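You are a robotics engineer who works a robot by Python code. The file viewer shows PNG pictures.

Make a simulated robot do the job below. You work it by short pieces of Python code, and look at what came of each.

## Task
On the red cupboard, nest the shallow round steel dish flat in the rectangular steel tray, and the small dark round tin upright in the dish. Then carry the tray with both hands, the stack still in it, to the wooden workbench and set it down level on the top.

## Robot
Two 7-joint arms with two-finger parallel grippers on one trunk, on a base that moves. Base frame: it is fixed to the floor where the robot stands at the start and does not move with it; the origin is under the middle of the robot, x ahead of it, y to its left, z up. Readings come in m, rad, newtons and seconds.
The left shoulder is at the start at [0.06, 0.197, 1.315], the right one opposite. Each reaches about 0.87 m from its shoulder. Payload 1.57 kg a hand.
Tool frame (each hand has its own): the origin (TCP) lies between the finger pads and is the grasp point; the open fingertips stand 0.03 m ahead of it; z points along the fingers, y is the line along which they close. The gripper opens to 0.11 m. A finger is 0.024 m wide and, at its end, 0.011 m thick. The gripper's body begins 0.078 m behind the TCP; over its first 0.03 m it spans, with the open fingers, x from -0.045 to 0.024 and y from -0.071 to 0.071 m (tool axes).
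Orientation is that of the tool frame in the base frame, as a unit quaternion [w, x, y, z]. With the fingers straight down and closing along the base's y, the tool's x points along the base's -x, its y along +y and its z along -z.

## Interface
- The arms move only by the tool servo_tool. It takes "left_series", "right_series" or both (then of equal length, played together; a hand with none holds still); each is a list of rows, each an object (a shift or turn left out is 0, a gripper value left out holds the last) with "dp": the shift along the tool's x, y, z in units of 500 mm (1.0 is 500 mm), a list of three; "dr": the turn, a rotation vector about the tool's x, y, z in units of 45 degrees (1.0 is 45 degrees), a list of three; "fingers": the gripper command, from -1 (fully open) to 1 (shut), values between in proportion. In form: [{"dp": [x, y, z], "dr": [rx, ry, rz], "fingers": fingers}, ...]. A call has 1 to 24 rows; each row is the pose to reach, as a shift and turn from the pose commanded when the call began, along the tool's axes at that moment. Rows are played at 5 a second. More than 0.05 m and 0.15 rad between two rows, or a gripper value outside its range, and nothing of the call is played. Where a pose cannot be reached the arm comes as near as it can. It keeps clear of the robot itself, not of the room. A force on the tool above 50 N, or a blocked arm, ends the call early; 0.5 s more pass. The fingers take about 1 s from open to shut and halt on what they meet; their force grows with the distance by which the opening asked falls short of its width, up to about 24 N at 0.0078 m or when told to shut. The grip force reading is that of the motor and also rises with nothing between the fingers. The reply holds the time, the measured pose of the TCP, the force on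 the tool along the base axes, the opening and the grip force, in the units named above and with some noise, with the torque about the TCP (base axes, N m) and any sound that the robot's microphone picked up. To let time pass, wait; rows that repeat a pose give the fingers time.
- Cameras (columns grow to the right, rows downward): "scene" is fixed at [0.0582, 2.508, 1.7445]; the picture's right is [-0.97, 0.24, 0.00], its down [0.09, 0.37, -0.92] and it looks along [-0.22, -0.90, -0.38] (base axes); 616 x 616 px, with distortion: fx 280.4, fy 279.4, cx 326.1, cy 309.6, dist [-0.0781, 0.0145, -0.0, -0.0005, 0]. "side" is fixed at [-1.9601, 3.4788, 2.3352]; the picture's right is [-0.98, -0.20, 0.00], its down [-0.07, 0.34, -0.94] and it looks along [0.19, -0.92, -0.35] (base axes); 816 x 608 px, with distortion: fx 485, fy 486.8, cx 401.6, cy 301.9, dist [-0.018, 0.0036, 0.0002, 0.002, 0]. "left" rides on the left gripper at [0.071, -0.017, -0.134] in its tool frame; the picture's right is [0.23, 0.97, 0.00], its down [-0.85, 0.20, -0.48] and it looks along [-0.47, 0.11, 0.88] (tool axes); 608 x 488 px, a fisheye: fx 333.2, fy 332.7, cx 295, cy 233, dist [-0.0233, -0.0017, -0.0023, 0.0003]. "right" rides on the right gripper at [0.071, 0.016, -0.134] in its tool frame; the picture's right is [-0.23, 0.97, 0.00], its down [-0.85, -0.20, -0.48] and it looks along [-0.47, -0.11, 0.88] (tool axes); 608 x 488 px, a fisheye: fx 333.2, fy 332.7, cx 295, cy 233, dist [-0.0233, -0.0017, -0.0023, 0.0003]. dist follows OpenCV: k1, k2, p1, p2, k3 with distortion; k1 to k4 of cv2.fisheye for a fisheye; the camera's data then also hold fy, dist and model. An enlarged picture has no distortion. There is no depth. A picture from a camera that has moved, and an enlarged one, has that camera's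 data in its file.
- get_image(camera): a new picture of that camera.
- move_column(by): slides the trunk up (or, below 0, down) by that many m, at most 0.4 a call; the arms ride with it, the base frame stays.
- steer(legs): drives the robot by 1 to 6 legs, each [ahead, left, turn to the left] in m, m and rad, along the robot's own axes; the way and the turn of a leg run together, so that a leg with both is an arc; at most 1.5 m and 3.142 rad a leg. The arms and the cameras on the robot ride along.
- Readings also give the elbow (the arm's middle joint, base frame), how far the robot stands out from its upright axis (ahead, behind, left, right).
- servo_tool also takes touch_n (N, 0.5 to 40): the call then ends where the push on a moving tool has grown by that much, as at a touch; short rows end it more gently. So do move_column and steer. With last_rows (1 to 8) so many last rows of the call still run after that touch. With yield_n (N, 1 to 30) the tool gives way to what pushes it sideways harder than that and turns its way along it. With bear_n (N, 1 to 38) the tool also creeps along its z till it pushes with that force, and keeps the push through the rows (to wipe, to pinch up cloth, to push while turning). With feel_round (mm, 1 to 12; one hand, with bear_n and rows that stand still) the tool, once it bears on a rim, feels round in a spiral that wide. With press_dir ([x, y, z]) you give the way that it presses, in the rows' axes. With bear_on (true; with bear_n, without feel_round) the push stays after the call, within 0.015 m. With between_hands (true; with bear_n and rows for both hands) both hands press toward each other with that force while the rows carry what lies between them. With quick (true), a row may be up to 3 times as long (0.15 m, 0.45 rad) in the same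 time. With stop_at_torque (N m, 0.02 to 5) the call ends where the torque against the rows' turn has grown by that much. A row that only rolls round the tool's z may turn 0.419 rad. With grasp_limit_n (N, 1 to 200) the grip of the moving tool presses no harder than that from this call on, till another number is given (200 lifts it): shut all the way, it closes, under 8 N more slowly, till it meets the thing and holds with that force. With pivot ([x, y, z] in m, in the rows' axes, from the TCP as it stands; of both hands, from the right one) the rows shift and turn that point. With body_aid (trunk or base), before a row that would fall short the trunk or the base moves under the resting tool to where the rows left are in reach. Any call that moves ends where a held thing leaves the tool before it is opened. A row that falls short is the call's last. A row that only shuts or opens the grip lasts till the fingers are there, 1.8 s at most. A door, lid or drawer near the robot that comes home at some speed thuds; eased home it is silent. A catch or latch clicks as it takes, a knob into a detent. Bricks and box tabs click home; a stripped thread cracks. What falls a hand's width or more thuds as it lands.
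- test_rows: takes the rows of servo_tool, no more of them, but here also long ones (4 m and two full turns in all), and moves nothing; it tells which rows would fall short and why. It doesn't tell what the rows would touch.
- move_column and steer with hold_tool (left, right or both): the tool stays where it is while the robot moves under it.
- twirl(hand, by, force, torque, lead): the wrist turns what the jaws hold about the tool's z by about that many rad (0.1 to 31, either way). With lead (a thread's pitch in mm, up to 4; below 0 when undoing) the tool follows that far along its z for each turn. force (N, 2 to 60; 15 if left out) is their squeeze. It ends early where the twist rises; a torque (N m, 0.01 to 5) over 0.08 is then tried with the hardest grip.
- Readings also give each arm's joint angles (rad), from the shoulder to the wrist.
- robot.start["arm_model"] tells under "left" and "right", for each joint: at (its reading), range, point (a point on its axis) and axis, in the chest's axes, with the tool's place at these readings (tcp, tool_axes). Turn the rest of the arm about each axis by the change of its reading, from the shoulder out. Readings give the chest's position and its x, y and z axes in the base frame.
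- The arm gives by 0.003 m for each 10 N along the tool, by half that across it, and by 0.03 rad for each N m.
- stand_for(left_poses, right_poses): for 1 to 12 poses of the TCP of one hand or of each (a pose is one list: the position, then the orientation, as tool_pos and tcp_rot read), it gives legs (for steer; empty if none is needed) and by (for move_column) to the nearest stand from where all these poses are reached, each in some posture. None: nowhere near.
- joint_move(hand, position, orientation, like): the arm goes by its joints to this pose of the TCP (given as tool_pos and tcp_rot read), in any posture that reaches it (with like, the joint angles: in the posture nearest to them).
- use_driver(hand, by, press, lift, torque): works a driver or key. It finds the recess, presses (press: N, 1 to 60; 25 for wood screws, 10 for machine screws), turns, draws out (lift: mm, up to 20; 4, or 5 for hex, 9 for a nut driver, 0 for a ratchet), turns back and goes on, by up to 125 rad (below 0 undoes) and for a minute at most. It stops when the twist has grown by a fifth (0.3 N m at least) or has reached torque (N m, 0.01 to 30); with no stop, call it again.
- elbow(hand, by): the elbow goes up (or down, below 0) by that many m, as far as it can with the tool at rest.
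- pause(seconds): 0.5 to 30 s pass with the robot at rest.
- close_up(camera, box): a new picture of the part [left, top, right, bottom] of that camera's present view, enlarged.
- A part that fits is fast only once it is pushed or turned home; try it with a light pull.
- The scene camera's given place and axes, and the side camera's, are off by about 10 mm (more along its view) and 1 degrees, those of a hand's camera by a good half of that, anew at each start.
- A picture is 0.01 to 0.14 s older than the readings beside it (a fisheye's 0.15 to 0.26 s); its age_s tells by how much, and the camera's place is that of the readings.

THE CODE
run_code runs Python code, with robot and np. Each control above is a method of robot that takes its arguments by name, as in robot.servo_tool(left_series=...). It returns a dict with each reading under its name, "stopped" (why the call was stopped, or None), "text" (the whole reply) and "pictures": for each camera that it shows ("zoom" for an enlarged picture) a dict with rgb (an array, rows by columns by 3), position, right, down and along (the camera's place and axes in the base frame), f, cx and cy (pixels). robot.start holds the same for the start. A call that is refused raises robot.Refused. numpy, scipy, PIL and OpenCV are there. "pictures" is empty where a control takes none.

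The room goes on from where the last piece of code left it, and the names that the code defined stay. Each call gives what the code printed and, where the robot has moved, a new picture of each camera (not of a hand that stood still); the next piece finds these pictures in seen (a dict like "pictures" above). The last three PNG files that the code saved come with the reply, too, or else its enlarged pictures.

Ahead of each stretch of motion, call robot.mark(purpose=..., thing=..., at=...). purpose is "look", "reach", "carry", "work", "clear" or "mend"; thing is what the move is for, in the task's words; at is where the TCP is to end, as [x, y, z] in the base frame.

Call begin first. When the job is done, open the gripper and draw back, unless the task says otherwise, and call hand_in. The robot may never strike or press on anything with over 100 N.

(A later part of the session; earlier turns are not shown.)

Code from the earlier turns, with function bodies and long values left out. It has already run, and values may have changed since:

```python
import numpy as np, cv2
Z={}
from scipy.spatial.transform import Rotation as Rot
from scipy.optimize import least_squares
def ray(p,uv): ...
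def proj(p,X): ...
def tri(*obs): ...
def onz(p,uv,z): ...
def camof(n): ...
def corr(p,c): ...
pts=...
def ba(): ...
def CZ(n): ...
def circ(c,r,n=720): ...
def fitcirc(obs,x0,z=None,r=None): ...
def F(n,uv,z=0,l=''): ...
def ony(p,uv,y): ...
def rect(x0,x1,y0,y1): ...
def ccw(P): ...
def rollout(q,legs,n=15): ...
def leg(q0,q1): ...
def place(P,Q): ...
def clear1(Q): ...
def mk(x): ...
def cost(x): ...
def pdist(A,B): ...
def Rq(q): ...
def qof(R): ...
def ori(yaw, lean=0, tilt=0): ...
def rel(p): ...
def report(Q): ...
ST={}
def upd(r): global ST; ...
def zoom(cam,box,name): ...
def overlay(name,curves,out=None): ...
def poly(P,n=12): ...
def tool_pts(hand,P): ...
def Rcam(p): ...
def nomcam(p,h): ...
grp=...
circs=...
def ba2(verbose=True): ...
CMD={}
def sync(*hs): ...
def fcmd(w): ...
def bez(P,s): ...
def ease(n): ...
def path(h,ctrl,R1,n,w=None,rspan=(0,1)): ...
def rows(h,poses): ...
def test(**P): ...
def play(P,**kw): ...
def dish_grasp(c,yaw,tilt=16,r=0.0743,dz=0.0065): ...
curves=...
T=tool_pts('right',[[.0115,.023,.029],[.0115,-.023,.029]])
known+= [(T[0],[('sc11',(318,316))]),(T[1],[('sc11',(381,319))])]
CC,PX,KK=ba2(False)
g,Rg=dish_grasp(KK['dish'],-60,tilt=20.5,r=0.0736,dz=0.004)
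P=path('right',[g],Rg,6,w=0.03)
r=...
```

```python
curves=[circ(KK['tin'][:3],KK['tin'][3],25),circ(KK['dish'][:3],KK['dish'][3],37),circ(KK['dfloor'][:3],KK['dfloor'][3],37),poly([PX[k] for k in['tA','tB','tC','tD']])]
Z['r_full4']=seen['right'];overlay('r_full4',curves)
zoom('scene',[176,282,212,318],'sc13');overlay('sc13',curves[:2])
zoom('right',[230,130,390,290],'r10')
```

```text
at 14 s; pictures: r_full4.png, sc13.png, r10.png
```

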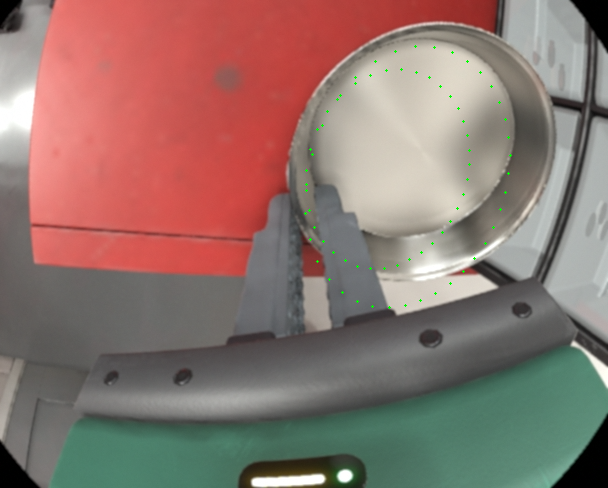

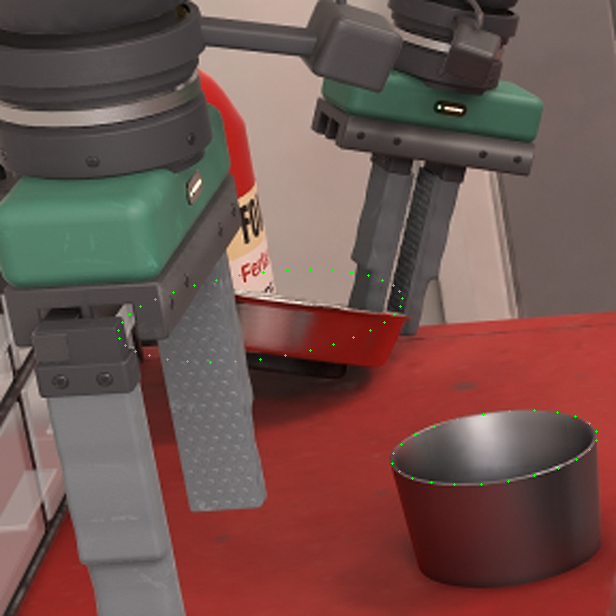

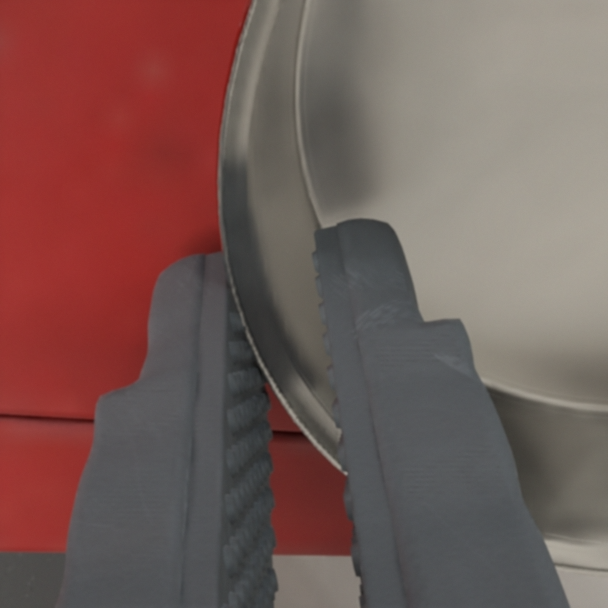

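```python
RD,RF,HF=0.0748,0.0629,0.0282
def circ3(c,rv,r,dz=0,n=360):
    t=np.linspace(0,2*np.pi,n);return np.array(c)+Rot.from_rotvec([rv[0],rv[1],0]).apply(np.stack([r*np.cos(t),r*np.sin(t),np.full(n,dz)],1))
def fitpose(obs,x0):
    def res(x):
        out=[];R=Rot.from_rotvec([x[3],x[4],0]).as_matrix()
        for p,r,dz,uvs in obs:
            P=proj(p,circ3(x[:3],x[3:],r,dz)).astype(np.float32)
            out+=[cv2.pointPolygonTest(P.reshape(-1,1,2),(float(u),float(v)),True) for u,v in uvs]
        return np.array(out)
    def jac(x):
        return np.stack([(res(x+e)-res(x-e))/(2*e.sum()) for e in np.diag([2e-4]*3+[2e-3]*2)],1)
    s=least_squares(res,x0,jac,x_scale=[.01,.01,.01,.1,.1])
    return s.x,np.round(s.fun,1)
p=CZ('r_full4')
x,e=fitpose([(p,RD,0,[(287,172),(556,135),(436,22),(410,280),(330,72),(520,52),(510,238)]),(p,RF,-HF,[(515,130),(420,39),(400,237),(310,155),(480,205)]),(CZ('r10'),RD,0,[(218,180),(249,5),(345,476),(250,348)]),(CZ('r10'),RF,-HF,[(297,90),(320,220),(600,407),(490,384)]),(CZ('sc13'),RD,0,[(407,315),(300,303),(240,296)])],[.6,.27,.95,0.1,-.3])
print(x,e,np.degrees(np.linalg.norm(x[3:])))
Rt=Rq(ST['right_tcp_rot']);pt=np.array(ST['right_tool_pos'])
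for r_,dz in((RD,0),(.0703,-.002),(RF,-HF),(0.04,-.044)):
    Cw=circ3(x[:3],x[3:],r_,dz);C=Rt.inv().apply(Cw-pt);print(C[C[:,1].argmin()],Cw[:,2].min())
print('normal in tool',Rt.inv().apply(Rot.from_rotvec([x[3],x[4],0]).apply([0,0,1])))
zoom('side',[150,285,194,325],'si13')
```

```text
[ 0.5977  0.283   0.9537  0.3691 -0.2173] [-0.6 -0.9 -0.2  0.8 -0.6 -0.2 -1.8 -2.  -0.4 -0.   0.5 -1.3  0.6  0.9 -2.2 -1.2 -0.3  0.1  1.6  0.9 -0.1 -1.2 -2.3] 24.539757203834597
[ 0.0075 -0.0086  0.0186] 0.9226594235759361
[ 0.0079 -0.0041  0.0205] 0.9227090313539765
[0.0132 0.0036 0.0461] 0.9019489825691704
[0.0164 0.0267 0.0613] 0.8970870456051028
normal in tool [-0.2022 -0.0107 -0.9793]
at 14 s; pictures: si13.png
```

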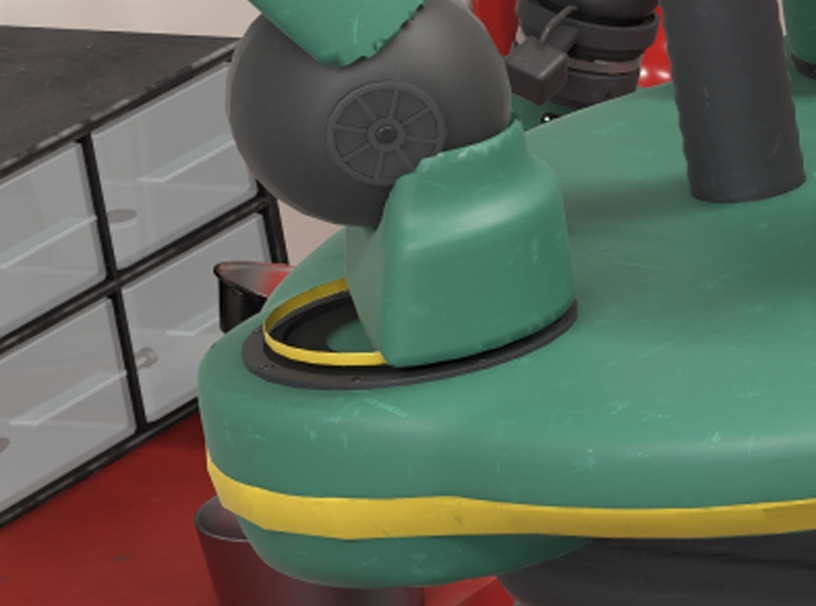

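```python
robot.mark(purpose='mend',thing='shallow round steel dish',at=[float(a) for a in g+[-0.013,0,0.014]])
P=path('right',[g+[-0.013,0,0.014]],None,5);P+=[P[-1]]*2
r=play({'right':P})
zoom('scene',[176,282,212,318],'sc14')
zoom('right',[230,130,390,290],'r11')
```

```text
right err [0.0009 0.002  0.0036] [ 0.0028 -0.0067  0.0014]
clock: 15.5
left_tool_pos: [0.4202, 1.1897, 1.2058]
left_tcp_rot: [-0.002, 0.004, 1.0, -0.001]
left_contact_force: [0.8, 0.1, 0.6]
left_mean force: [0.46, -0.08, 0.06]
left_torque: [0.04, 0.02, -0.04]
left_grip_width: 0.11
left_gripper_force: 0.0
left_joint angles: [0.756, 0.426, 0.028, 1.695, -0.014, 1.023, -0.723]
left_elbow: [0.2086, 1.0036, 1.5808]
right_tool_pos: [0.5321, 0.2415, 0.9624]
right_tcp_rot: [0.091, 0.491, 0.852, 0.157]
right_contact_force: [-2.3, 2.3, 4.3]
right_mean force: [-2.53, 2.1, 4.28]
right_torque: [0.07, -0.24, 0.18]
right_grip_width: 0.0052
right_gripper_force: 23.8
right_joint angles: [0.737, 1.061, 0.077, 1.541, 0.616, 0.496, -0.204]
right_elbow: [0.298, 0.3068, 1.4361]
right joints allow a turn about the tool's z of: [3.491, -4.014]
trunk travel left (down, up): [-0.81, 0.18]
robot x, y, heading: [0.0277, 0.6973, -0.009]
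stands out: [0.542, 0.329, 0.566, 0.548]
chest position: [0.0274, 0.699, 1.3129]
chest axes: [[1.0, -0.0074, -0.0013], [0.0074, 1.0, -0.0013], [0.0013, 0.0013, 1.0]]
at 16 s; pictures: scene, right, side, sc14.png, r11.png
```

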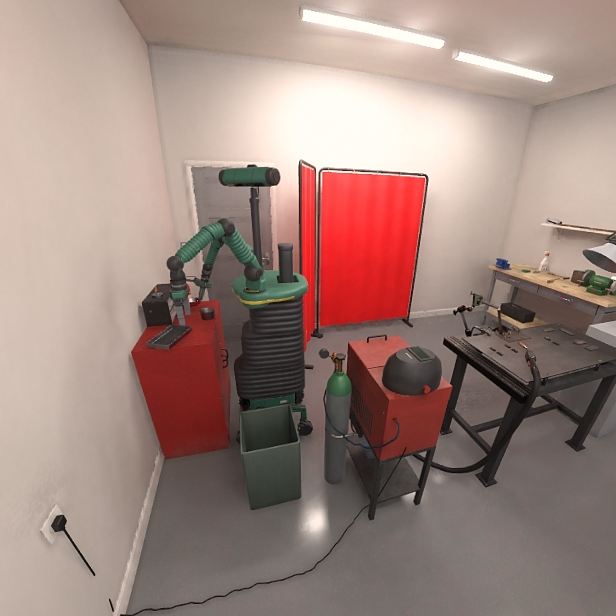

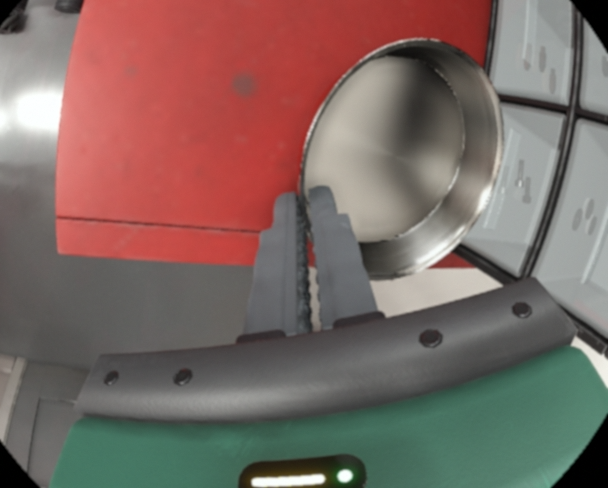

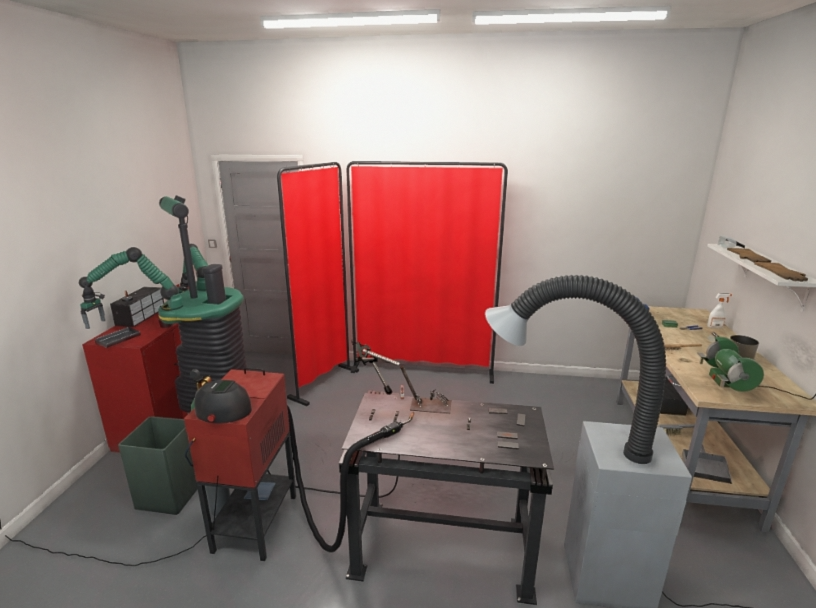

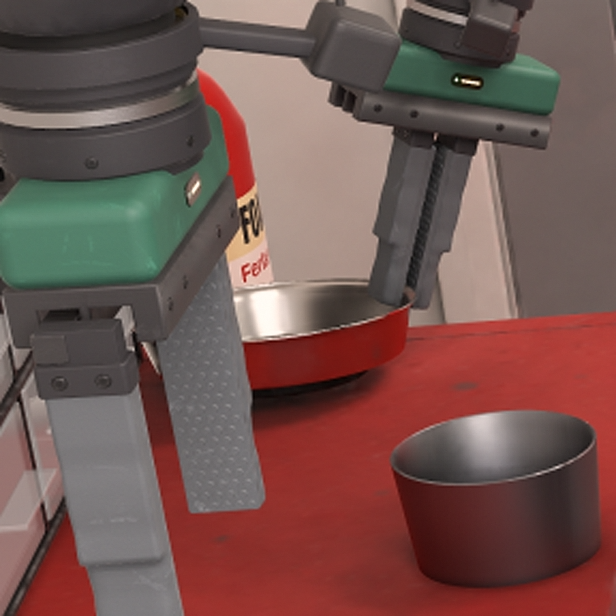

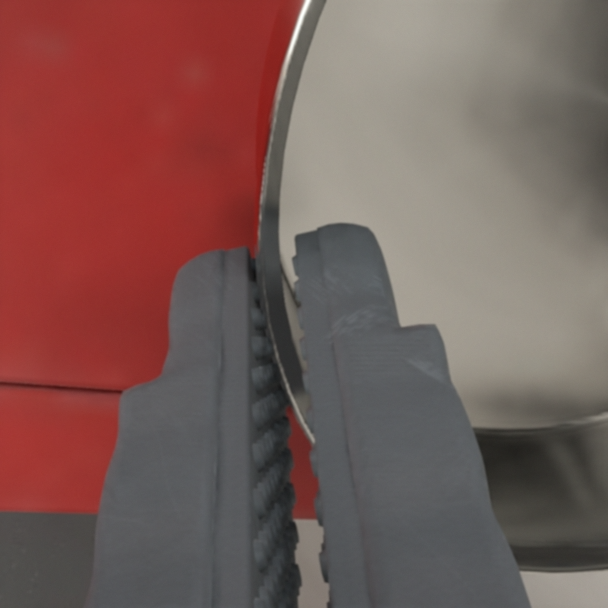

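```python
Z['r_full5']=seen['right'];p=CZ('r_full5')
x,e=fitpose([(p,RD,0,[(300,180),(503,135),(422,38),(385,279),(340,79),(480,65),(470,226)]),(p,RF,-HF,[(465,135),(405,55),(375,241),(440,203)]),(CZ('r11'),RD,0,[(258,240),(303,3),(312,444),(277,365),(560,570)]),(CZ('r11'),RF,-HF,[(500,431),(600,417)]),(CZ('sc14'),RD,0,[(415,296),(250,341),(320,334),(240,288),(320,280)])],[.6,.27,.94,0.,0.])
def dishinfo(x):
    print(x,np.degrees(x[3:]))
    Rt=Rq(ST['right_tcp_rot']);pt=np.array(ST['right_tool_pos'])
    for r_,dz in((RD,0),(.0703,-.002),(RF,-HF),(0.04,-.044)):
        Cw=circ3(x[:3],x[3:],r_,dz);C=Rt.inv().apply(Cw-pt);print(C[C[:,1].argmin()],Cw[Cw[:,2].argmin()])
    print('normal in tool',Rt.inv().apply(Rot.from_rotvec([x[3],x[4],0]).apply([0,0,1])),'centre in tool',Rt.inv().apply(x[:3]-pt))
print(e);dishinfo(x)
print(proj(p,PX['st2']),proj(p,PX['cFR']))
```

```text
[ 1.  -0.   0.1  1.5 -0.1 -0.6  1.5 -1.2 -2.1  1.3 -0.1 -0.1  0.5 -1.3 -0.3  1.8 -1.2 -1.1  2.   0.4 -1.9 -0.9  0. ]
[0.5975 0.284  0.9454 0.1235 0.0221] [7.0749 1.2676]
[ 0.0009 -0.0043  0.0204] [0.6101 0.2108 0.936 ]
[ 0.0013 -0.0007  0.0237] [0.6093 0.2155 0.9346]
[ 0.0047 -0.0019  0.0507] [0.6075 0.2259 0.9095]
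[0.0076 0.0149 0.0727] [0.6033 0.2503 0.8967]
normal in tool [-0.1185  0.3143 -0.9419] centre in tool [0.004  0.0667 0.0437]
[244.5718  85.7346] [ 58.6077 252.5674]
at 16 s; pictures: none, as the robot has not moved
```

```python
p0,R0=CMD['right']
r=play({'right':[(p0,R0,w) for w in(0.01,0.018,0.026,0.032)]})
Z['r_full6']=seen['right']
zoom('scene',[176,282,212,318],'sc15')
zoom('right',[270,25,520,285],'r12')
```

```text
right err [0.0004 0.0024 0.0022] [ 0.0017 -0.0072  0.0085]
clock: 18.1
left_tool_pos: [0.4215, 1.1858, 1.2075]
left_tcp_rot: [-0.002, 0.004, 1.0, -0.001]
left_contact_force: [-0.1, -0.2, 0.3]
left_mean force: [0.04, 0.09, 0.03]
left_torque: [-0.01, -0.02, -0.01]
left_grip_width: 0.11
left_gripper_force: 0.0
left_joint angles: [0.756, 0.424, 0.028, 1.696, -0.012, 1.023, -0.724]
left_elbow: [0.2019, 1.0037, 1.5814]
right_tool_pos: [0.5316, 0.2419, 0.961]
right_tcp_rot: [0.091, 0.488, 0.854, 0.157]
right_contact_force: [-0.5, 0.0, -0.7]
right_mean force: [-0.22, 0.37, 0.26]
right_torque: [-0.04, -0.01, -0.04]
right_grip_width: 0.032
right_gripper_force: 0.1
right_joint angles: [0.737, 1.056, 0.08, 1.546, 0.614, 0.494, -0.209]
right_elbow: [0.2987, 0.3098, 1.4369]
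right joints allow a turn about the tool's z of: [3.491, -4.014]
trunk travel left (down, up): [-0.81, 0.18]
robot x, y, heading: [0.0277, 0.6972, -0.009]
stands out: [0.546, 0.329, 0.564, 0.549]
chest position: [0.0279, 0.696, 1.3133]
chest axes: [[1.0, -0.0075, -0.0021], [0.0075, 1.0, 0.0002], [0.0021, -0.0002, 1.0]]
at 18 s; pictures: scene, right, side, sc15.png, r12.png
```

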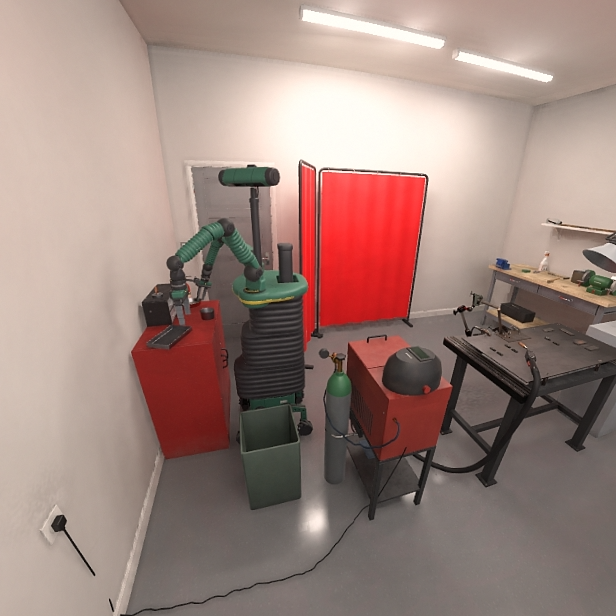

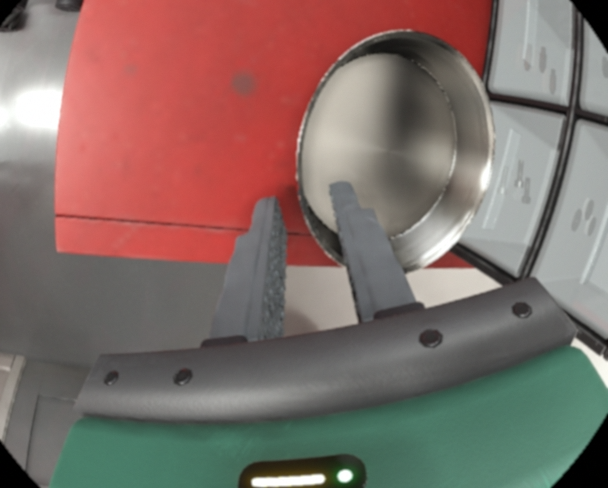

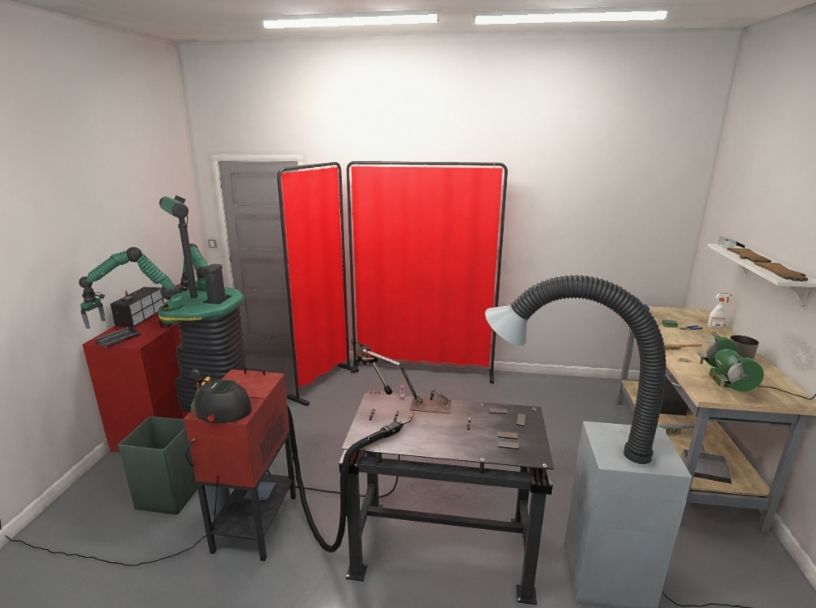

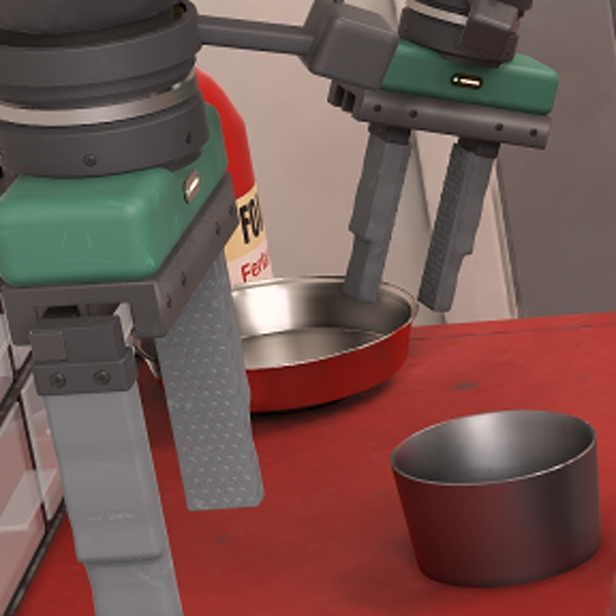

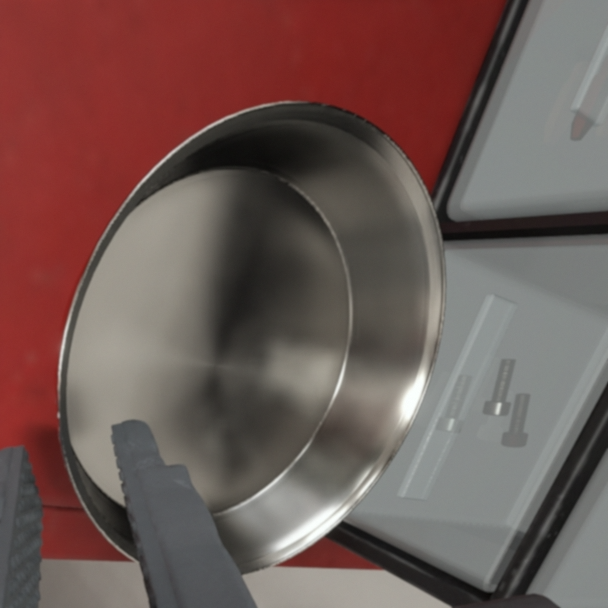

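```python
p=CZ('r12')
x,e=fitpose([(p,RD,0,[(57,400),(446,275),(298,101),(400,443),(250,572),(100,532),(130,196)]),(p,RF,-HF,[(352,305),(232,168),(290,468),(215,515)]),(CZ('sc15'),RD,0,[(419,302),(255,368),(320,276),(340,353)])],[.6,.28,.94,0.,0.])
print(e);dishinfo(x);xd=x.copy()
t=28;yaw=-57
tipr,tipz=0.0635,-0.018
g,Rg=dish_grasp([x[0],x[1],0.941],yaw,tilt=t,r=tipr+0.029*np.sin(np.radians(t)),dz=tipz+0.029*np.cos(np.radians(t)))
print(g)
if np.linalg.norm(x[3:])<0.05:
    sync('right')
    robot.mark(purpose='mend',thing='shallow round steel dish',at=[float(a) for a in g])
    r=play({'right':path('right',[g],Rg,5)})
    curves=[circ(x[:3],RD,37)]
    zoom('scene',[176,282,212,318],'sc16');overlay('sc16',curves)
    zoom('right',[270,25,520,285],'r13');overlay('r13',curves)
```

```text
[-0.4 -0.4  0.9  0.9  2.   0.8 -0.4  0.   0.2 -1.3  0.2 -0.1  0.1 -1.9  0.6]
[0.5967 0.2868 0.9391 0.0083 0.0128] [0.4769 0.7306]
[ 0.0056 -0.0038  0.0214] [0.6593 0.246  0.9379]
[ 0.0056 -0.0004  0.0249] [0.6555 0.2485 0.936 ]
[ 0.0061 -0.003   0.052 ] [0.649  0.2527 0.9099]
[0.0064 0.0126 0.0751] [0.6296 0.2653 0.8945]
normal in tool [-0.0158  0.3631 -0.9316] centre in tool [0.0057 0.0658 0.0486]
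[0.532  0.2448 0.9486]
right err [-0.0009 -0.0025 -0.0027] [ 0.0015  0.0106 -0.0136]
clock: 19.5
left_tool_pos: [0.4214, 1.1855, 1.2076]
left_tcp_rot: [-0.002, 0.004, 1.0, -0.001]
left_contact_force: [0.4, 0.5, 0.5]
left_torque: [0.03, 0.01, 0.02]
left_grip_width: 0.11
left_gripper_force: 0.1
left_joint angles: [0.756, 0.426, 0.028, 1.695, -0.012, 1.023, -0.724]
left_elbow: [0.207, 1.003, 1.582]
right_tool_pos: [0.5311, 0.2423, 0.9459]
right_tcp_rot: [0.112, 0.47, 0.85, 0.21]
right_contact_force: [0.8, 0.4, -0.1]
right_torque: [-0.05, 0.01, 0.0]
right_grip_width: 0.032
right_gripper_force: 0.1
right_joint angles: [0.88, 1.127, 0.209, 1.534, 0.648, 0.478, -0.372]
right_elbow: [0.2775, 0.2752, 1.4169]
right joints allow a turn about the tool's z of: [3.665, -3.84]
trunk travel left (down, up): [-0.81, 0.18]
robot x, y, heading: [0.0277, 0.6972, -0.009]
stands out: [0.547, 0.329, 0.564, 0.561]
chest position: [0.0277, 0.6957, 1.3133]
chest axes: [[1.0, -0.0075, -0.002], [0.0075, 1.0, 0.0004], [0.002, -0.0004, 1.0]]
at 20 s; pictures: scene, right, side, sc16.png, r13.png
```

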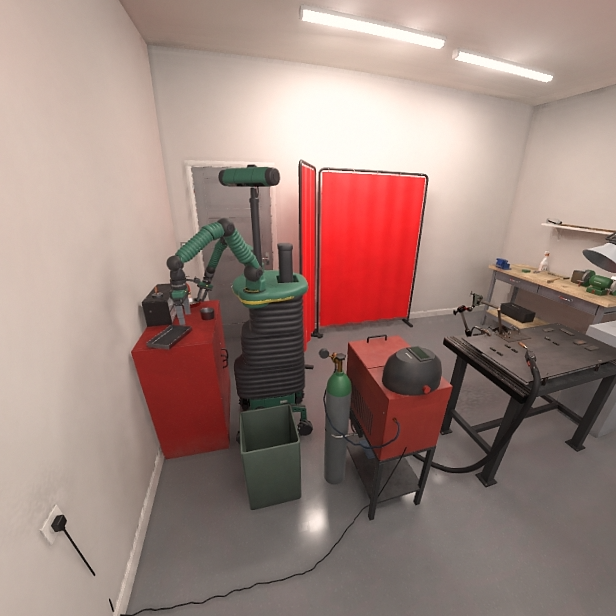

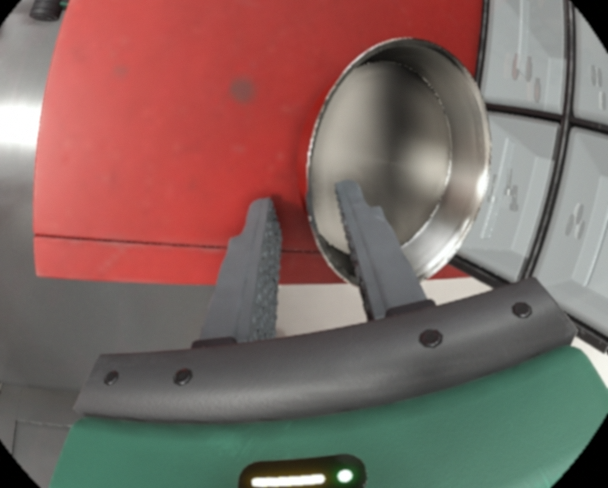

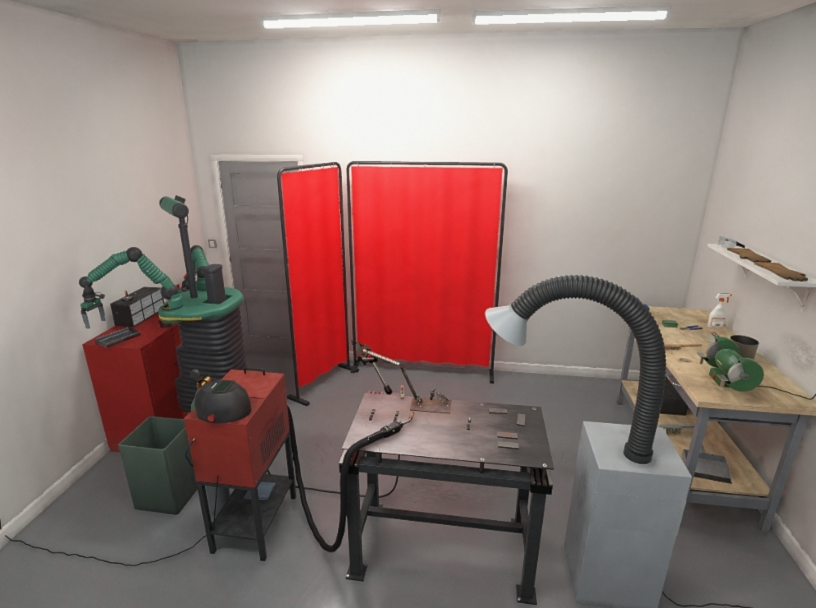

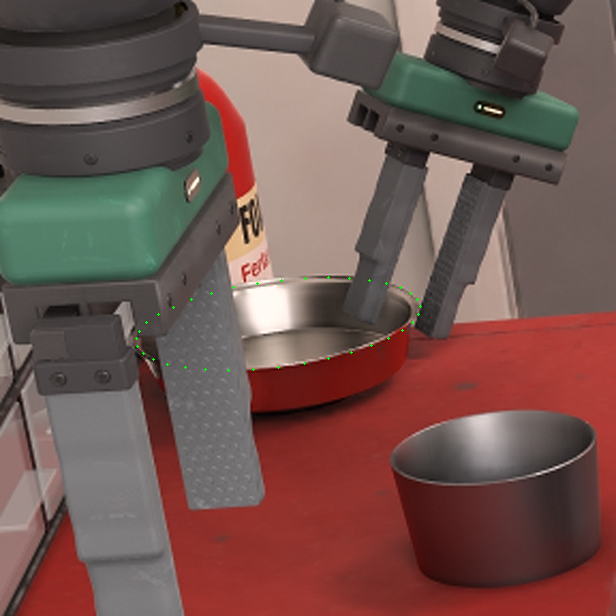

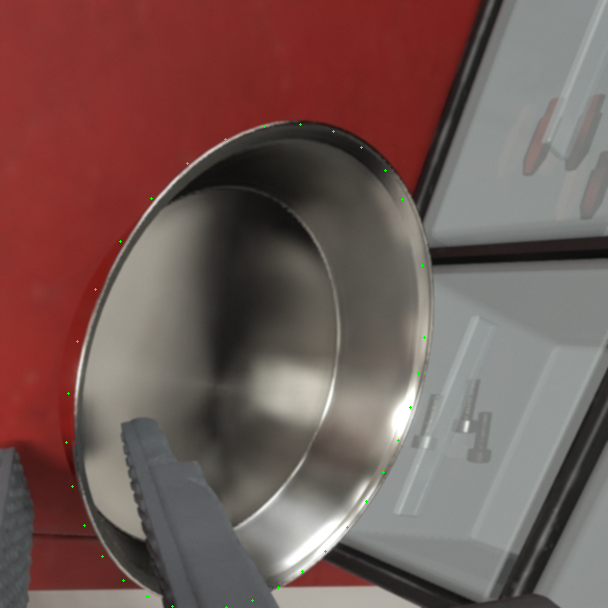

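```python
p=CZ('r13')
x,e=fitpose([(p,RD,0,[(74,425),(434,295),(300,120),(380,490),(285,585),(110,557),(160,193)]),(p,RF,-HF,[(339,335),(228,186),(285,484),(237,525)])],[.6,.28,.94,0.,0.])
print(e);dishinfo(x)
sync('right');p0,R0=CMD['right']
C=R0.inv().apply(circ3(x[:3],x[3:],RD)-p0);ymin=C[:,1].min()
sh=np.clip(ymin+0.0045,0,0.006);print(sh)
g=p0+R0.apply([0,sh,0])
P=[(p0+(g-p0)*a,R0,w) for a,w in((.4,.028),(.8,.024),(1,.020),(1,.016),(1,.012))]
r=play({'right':P})
zoom('scene',[176,282,212,318],'sc17');overlay('sc17',curves)
zoom('right',[230,130,390,290],'r14')
```

```text
[ 0.8 -0.4  1.5 -2.1 -0.8 -0.2 -0.8  1.2 -1.1  0.8  1.8]
[ 0.598   0.2881  0.9404  0.0078 -0.0008] [ 0.4468 -0.0461]
[0.0026 0.0027 0.0081] [0.5898 0.2137 0.9398]
[0.0026 0.0058 0.0119] [0.5903 0.2182 0.9378]
[0.0026 0.0004 0.0386] [0.5911 0.2258 0.9117]
[0.0028 0.0135 0.0631] [0.5936 0.2487 0.8961]
normal in tool [ 0.0008  0.458  -0.889 ] centre in tool [0.003  0.0692 0.0423]
0.006
right err [-0.      0.0013  0.0006] [-0.0009 -0.0017 -0.0004]
clock: 20.8
left_tool_pos: [0.4213, 1.1855, 1.2076]
left_tcp_rot: [-0.002, 0.004, 1.0, -0.001]
left_contact_force: [0.9, 0.0, -0.3]
left_mean force: [0.0, -0.31, -0.13]
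left_torque: [-0.04, 0.0, 0.01]
left_grip_width: 0.11
left_gripper_force: 0.1
left_joint angles: [0.756, 0.424, 0.028, 1.695, -0.012, 1.023, -0.724]
left_elbow: [0.207, 1.003, 1.582]
right_tool_pos: [0.5356, 0.2464, 0.9493]
right_tcp_rot: [0.113, 0.47, 0.85, 0.21]
right_contact_force: [0.2, -0.5, -0.3]
right_mean force: [-0.2, -0.42, 0.35]
right_torque: [-0.01, 0.0, -0.03]
right_grip_width: 0.012
right_gripper_force: 0.3
right_joint angles: [0.873, 1.126, 0.213, 1.532, 0.649, 0.476, -0.367]
right_elbow: [0.2754, 0.2763, 1.4175]
right joints allow a turn about the tool's z of: [3.665, -3.84]
trunk travel left (down, up): [-0.81, 0.18]
robot x, y, heading: [0.0277, 0.6972, -0.009]
stands out: [0.543, 0.329, 0.564, 0.559]
chest position: [0.0276, 0.6957, 1.3133]
chest axes: [[1.0, -0.0075, -0.0019], [0.0075, 1.0, 0.0004], [0.0019, -0.0004, 1.0]]
at 21 s; pictures: scene, right, side, sc17.png, r14.png
```

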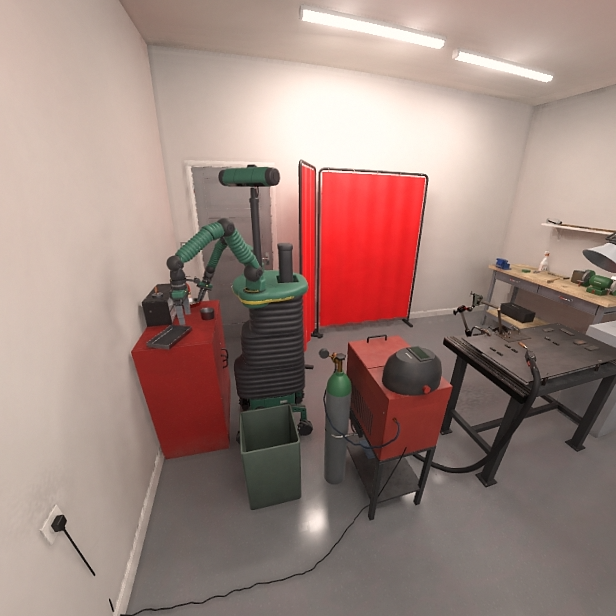

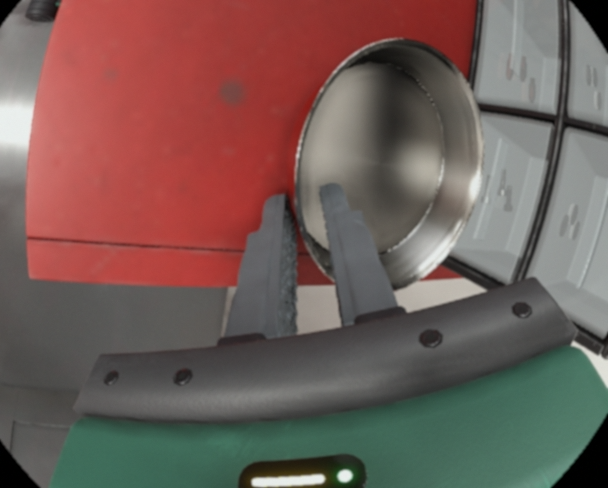

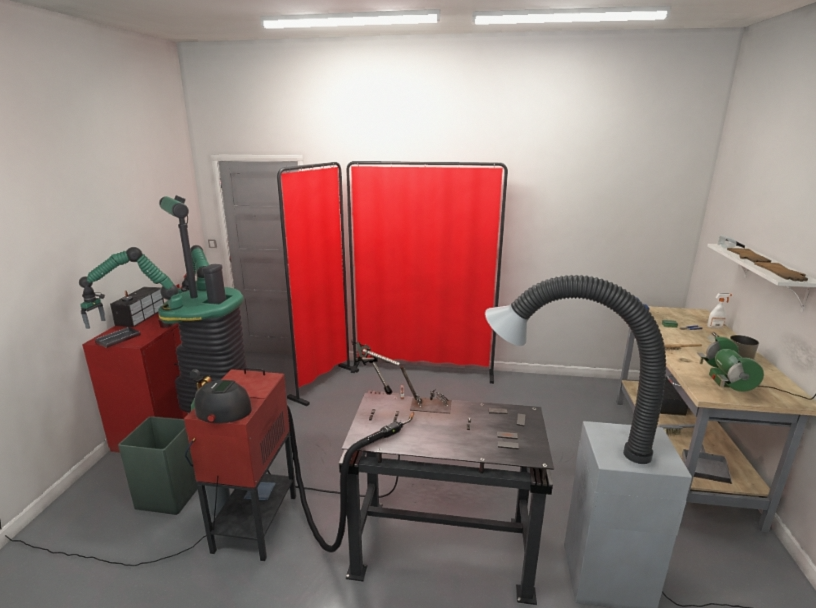

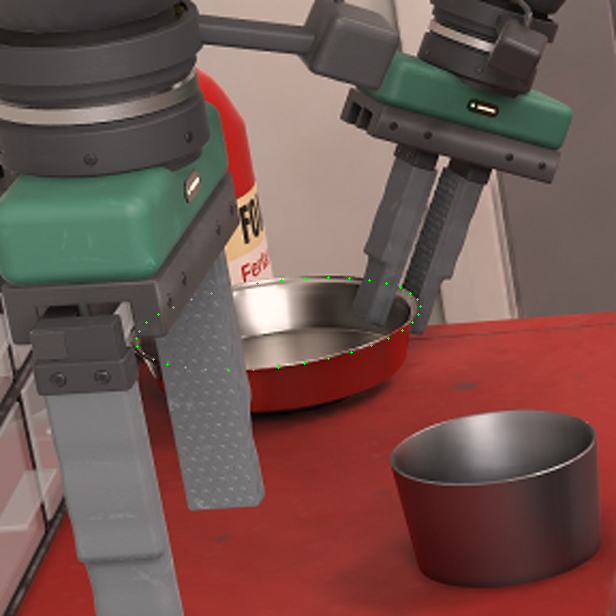

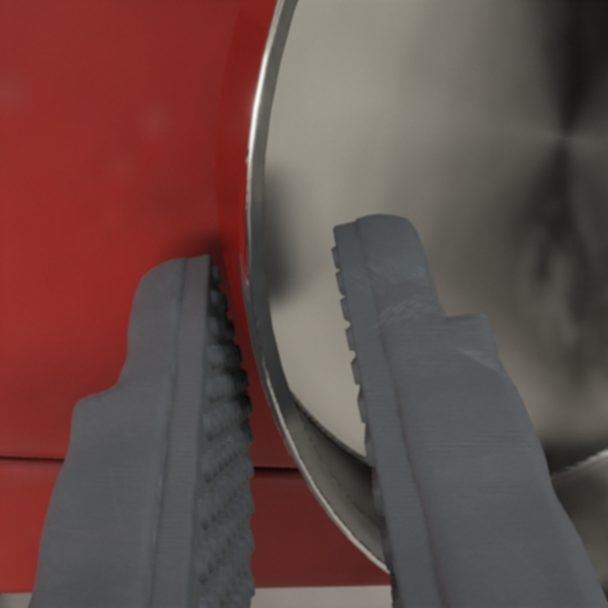

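```python
p0,R0=CMD['right']
r=play({'right':[(p0,R0,w) for w in(.008,.004,0.0)]})
zoom('scene',[176,282,212,318],'sc18');overlay('sc18',curves)
zoom('right',[270,25,540,295],'r15')
```

```text
right err [0.0002 0.0011 0.0007] [-0.0039  0.0049 -0.002 ]
clock: 27.3
left_tool_pos: [0.4226, 1.1865, 1.2075]
left_tcp_rot: [-0.002, 0.004, 1.0, -0.001]
left_contact_force: [-0.4, -0.6, -1.5]
left_mean force: [0.04, -0.04, 0.05]
left_torque: [0.0, -0.04, 0.0]
left_grip_width: 0.11
left_gripper_force: 0.1
left_joint angles: [0.757, 0.424, 0.028, 1.696, -0.012, 1.021, -0.724]
left_elbow: [0.2045, 0.9998, 1.5851]
right_tool_pos: [0.5358, 0.2462, 0.9494]
right_tcp_rot: [0.111, 0.471, 0.85, 0.207]
right_contact_force: [-0.3, -0.2, 0.0]
right_mean force: [-0.08, 0.03, -0.05]
right_torque: [-0.15, 0.25, -0.02]
right_grip_width: 0.0068
right_gripper_force: 11.5
right_joint angles: [0.864, 1.122, 0.202, 1.531, 0.646, 0.482, -0.356]
right_elbow: [0.2786, 0.2774, 1.4213]
right joints allow a turn about the tool's z of: [3.665, -3.84]
trunk travel left (down, up): [-0.81, 0.18]
robot x, y, heading: [0.0277, 0.6972, -0.009]
stands out: [0.541, 0.329, 0.564, 0.559]
chest position: [0.0289, 0.6958, 1.3142]
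chest axes: [[1.0, -0.0075, -0.0026], [0.0075, 1.0, 0.0007], [0.0026, -0.0007, 1.0]]
at 27 s; pictures: scene, right, side, sc18.png, r15.png
```

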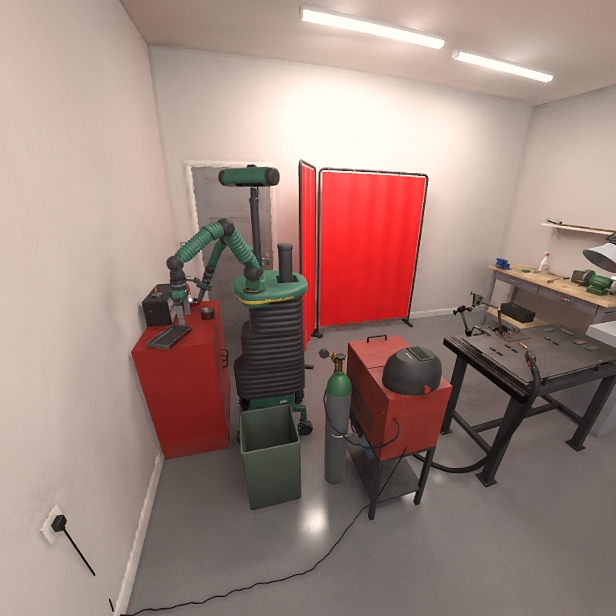

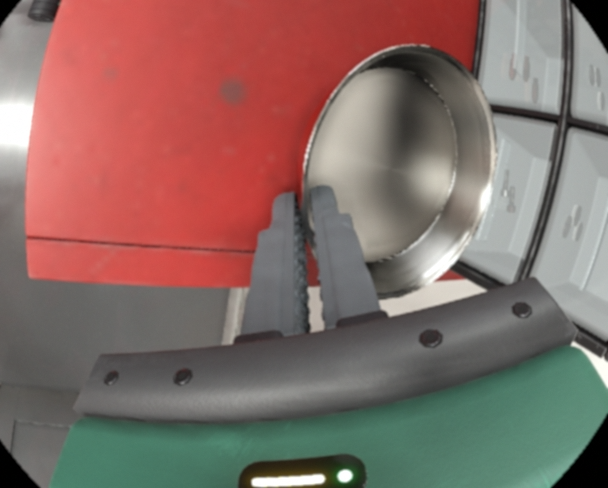

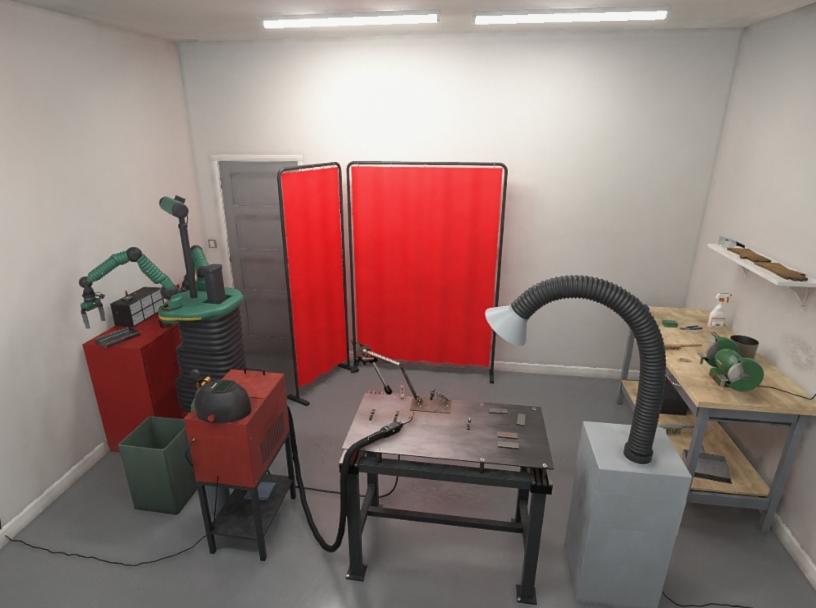

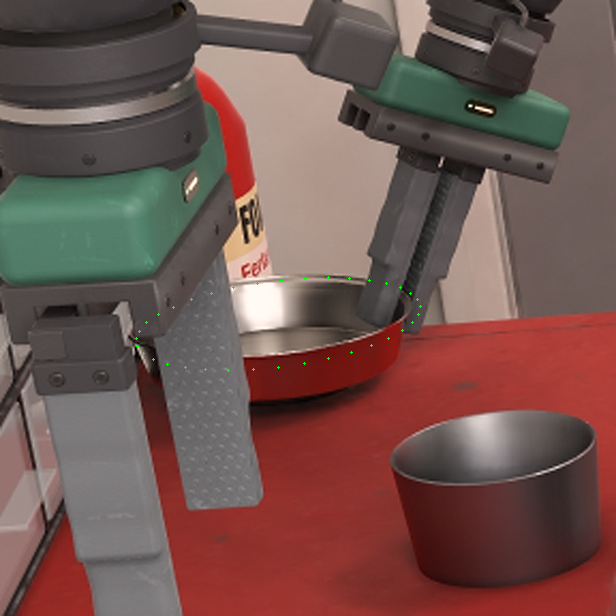

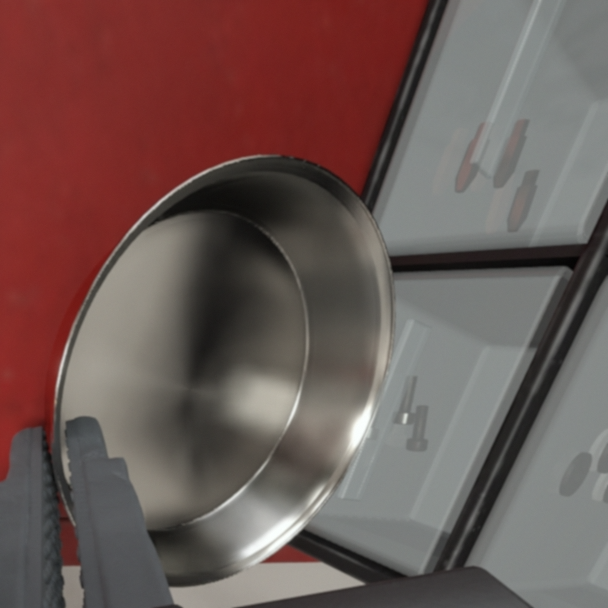

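```python
r=upd(robot.pause(seconds=0.5));print({k:v for k,v in r.items() if k.startswith('right')})
p=CZ('r15')
x,e=fitpose([(p,RD,0,[(53,420),(395,305),(272,155),(345,468),(190,586),(275,552),(130,229)]),(p,RF,-HF,[(308,335),(208,210),(255,477),(170,529)]),(CZ('sc18'),RD,0,[(250,356),(320,346),(300,277),(380,325)])],[.6,.28,.94,0.,0.])
print(e);dishinfo(x)
zoom('scene',[176,282,212,318],'sc19');overlay('sc19',curves)
zoom('right',[270,25,540,295],'r16')
```

```text
{'right_tool_pos': [0.5357, 0.2462, 0.9493], 'right_tcp_rot': [0.111, 0.471, 0.85, 0.207], 'right_contact_force': [-0.7, -0.1, -0.1], 'right_mean force': [0.0, -0.61, 0.13], 'right_torque': [-0.15, 0.23, -0.01], 'right_grip_width': 0.0068, 'right_gripper_force': 11.3, 'right_joint angles': [0.864, 1.122, 0.202, 1.531, 0.646, 0.482, -0.356], 'right_elbow': [0.2786, 0.2774, 1.4213]}
[-0.4 -1.1  1.1  2.1  0.4 -1.8 -1.4  0.1 -1.2 -1.4 -1.4 -2.3 -0.3  2.5  3.8]
[ 0.6004  0.2855  0.9445  0.0482 -0.03  ] [ 2.7609 -1.7174]
[-0.0017 -0.0031  0.0081] [0.5604 0.2224 0.9402]
[-0.0017  0.0002  0.0118] [0.5629 0.2263 0.9385]
[-0.0011 -0.0038  0.0387] [0.5676 0.2338 0.9128]
[-0.0006  0.0106  0.0625] [0.5804 0.2539 0.8983]
normal in tool [-0.0186  0.4107 -0.9116] centre in tool [-0.0011  0.0651  0.0389]
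at 28 s; pictures: scene, side, sc19.png, r16.png
```

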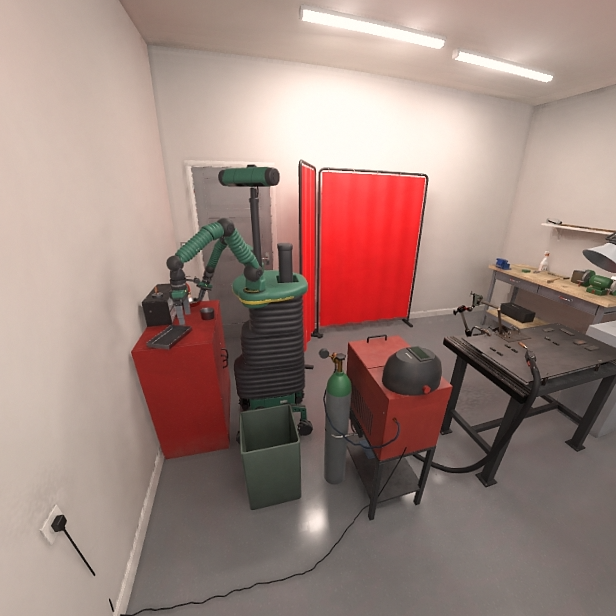

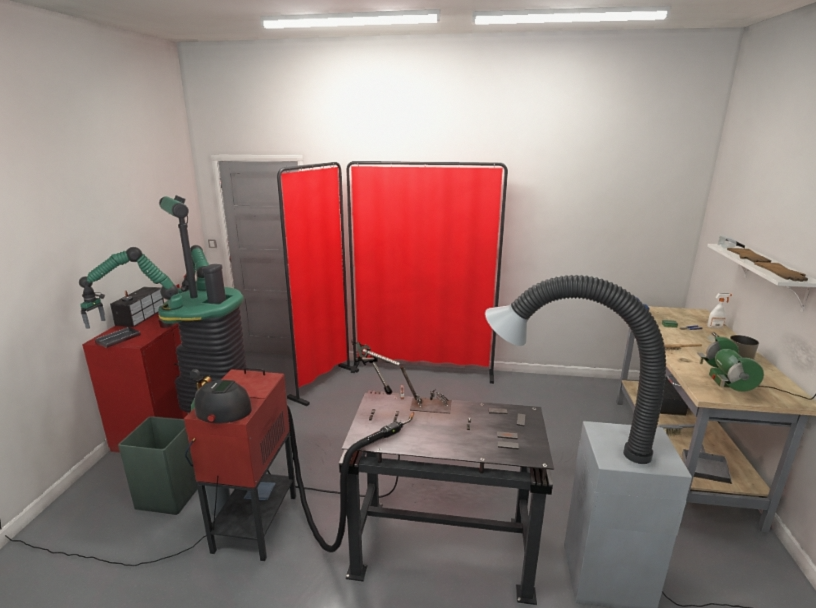

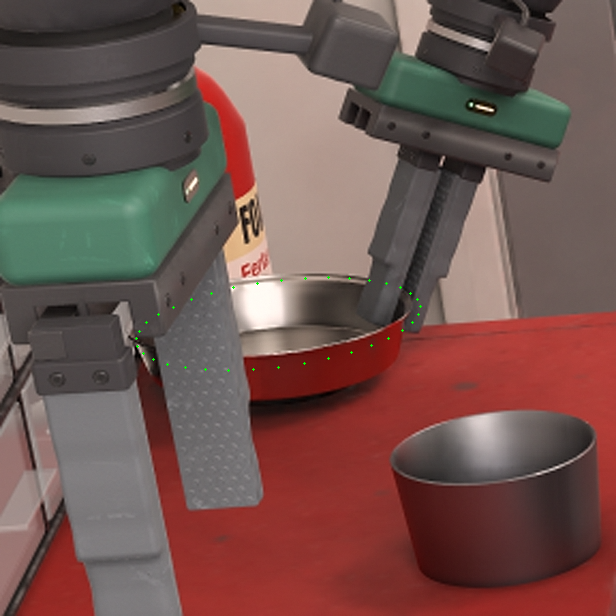

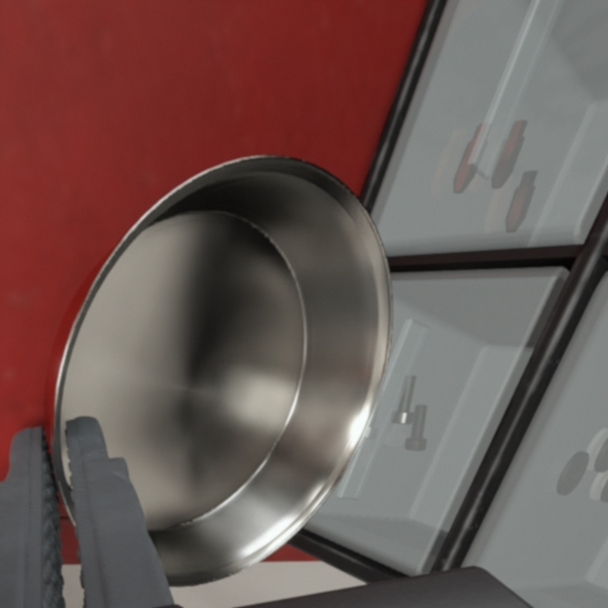

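```python
p0,R0=CMD['right']
r=play({'right':[(p0,R0,0.0)]})
zoom('scene',[176,282,212,318],'sc19');overlay('sc19',curves)
```

```text
right err [0.0001 0.0011 0.0006] [-0.003   0.0066 -0.0015]
clock: 28.1
left_tool_pos: [0.4225, 1.1865, 1.2075]
left_tcp_rot: [-0.002, 0.004, 1.0, -0.001]
left_contact_force: [0.1, -0.4, 0.3]
left_mean force: [0.26, 0.07, 0.11]
left_torque: [0.01, -0.02, -0.02]
left_grip_width: 0.11
left_gripper_force: 0.0
left_joint angles: [0.757, 0.424, 0.028, 1.696, -0.012, 1.021, -0.724]
left_elbow: [0.2045, 0.9998, 1.5851]
right_tool_pos: [0.5357, 0.2462, 0.9493]
right_tcp_rot: [0.11, 0.471, 0.85, 0.207]
right_contact_force: [0.6, -0.7, -0.3]
right_mean force: [0.09, 0.0, 0.05]
right_torque: [-0.14, 0.21, 0.0]
right_grip_width: 0.0068
right_gripper_force: 11.7
right_joint angles: [0.864, 1.122, 0.204, 1.531, 0.646, 0.482, -0.356]
right_elbow: [0.2786, 0.2774, 1.4213]
right joints allow a turn about the tool's z of: [3.665, -3.84]
trunk travel left (down, up): [-0.81, 0.18]
robot x, y, heading: [0.0277, 0.6972, -0.009]
stands out: [0.541, 0.329, 0.564, 0.559]
chest position: [0.0288, 0.6958, 1.3141]
chest axes: [[1.0, -0.0075, -0.0025], [0.0075, 1.0, 0.0006], [0.0025, -0.0007, 1.0]]
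at 28 s; pictures: scene, side, sc19.png
```

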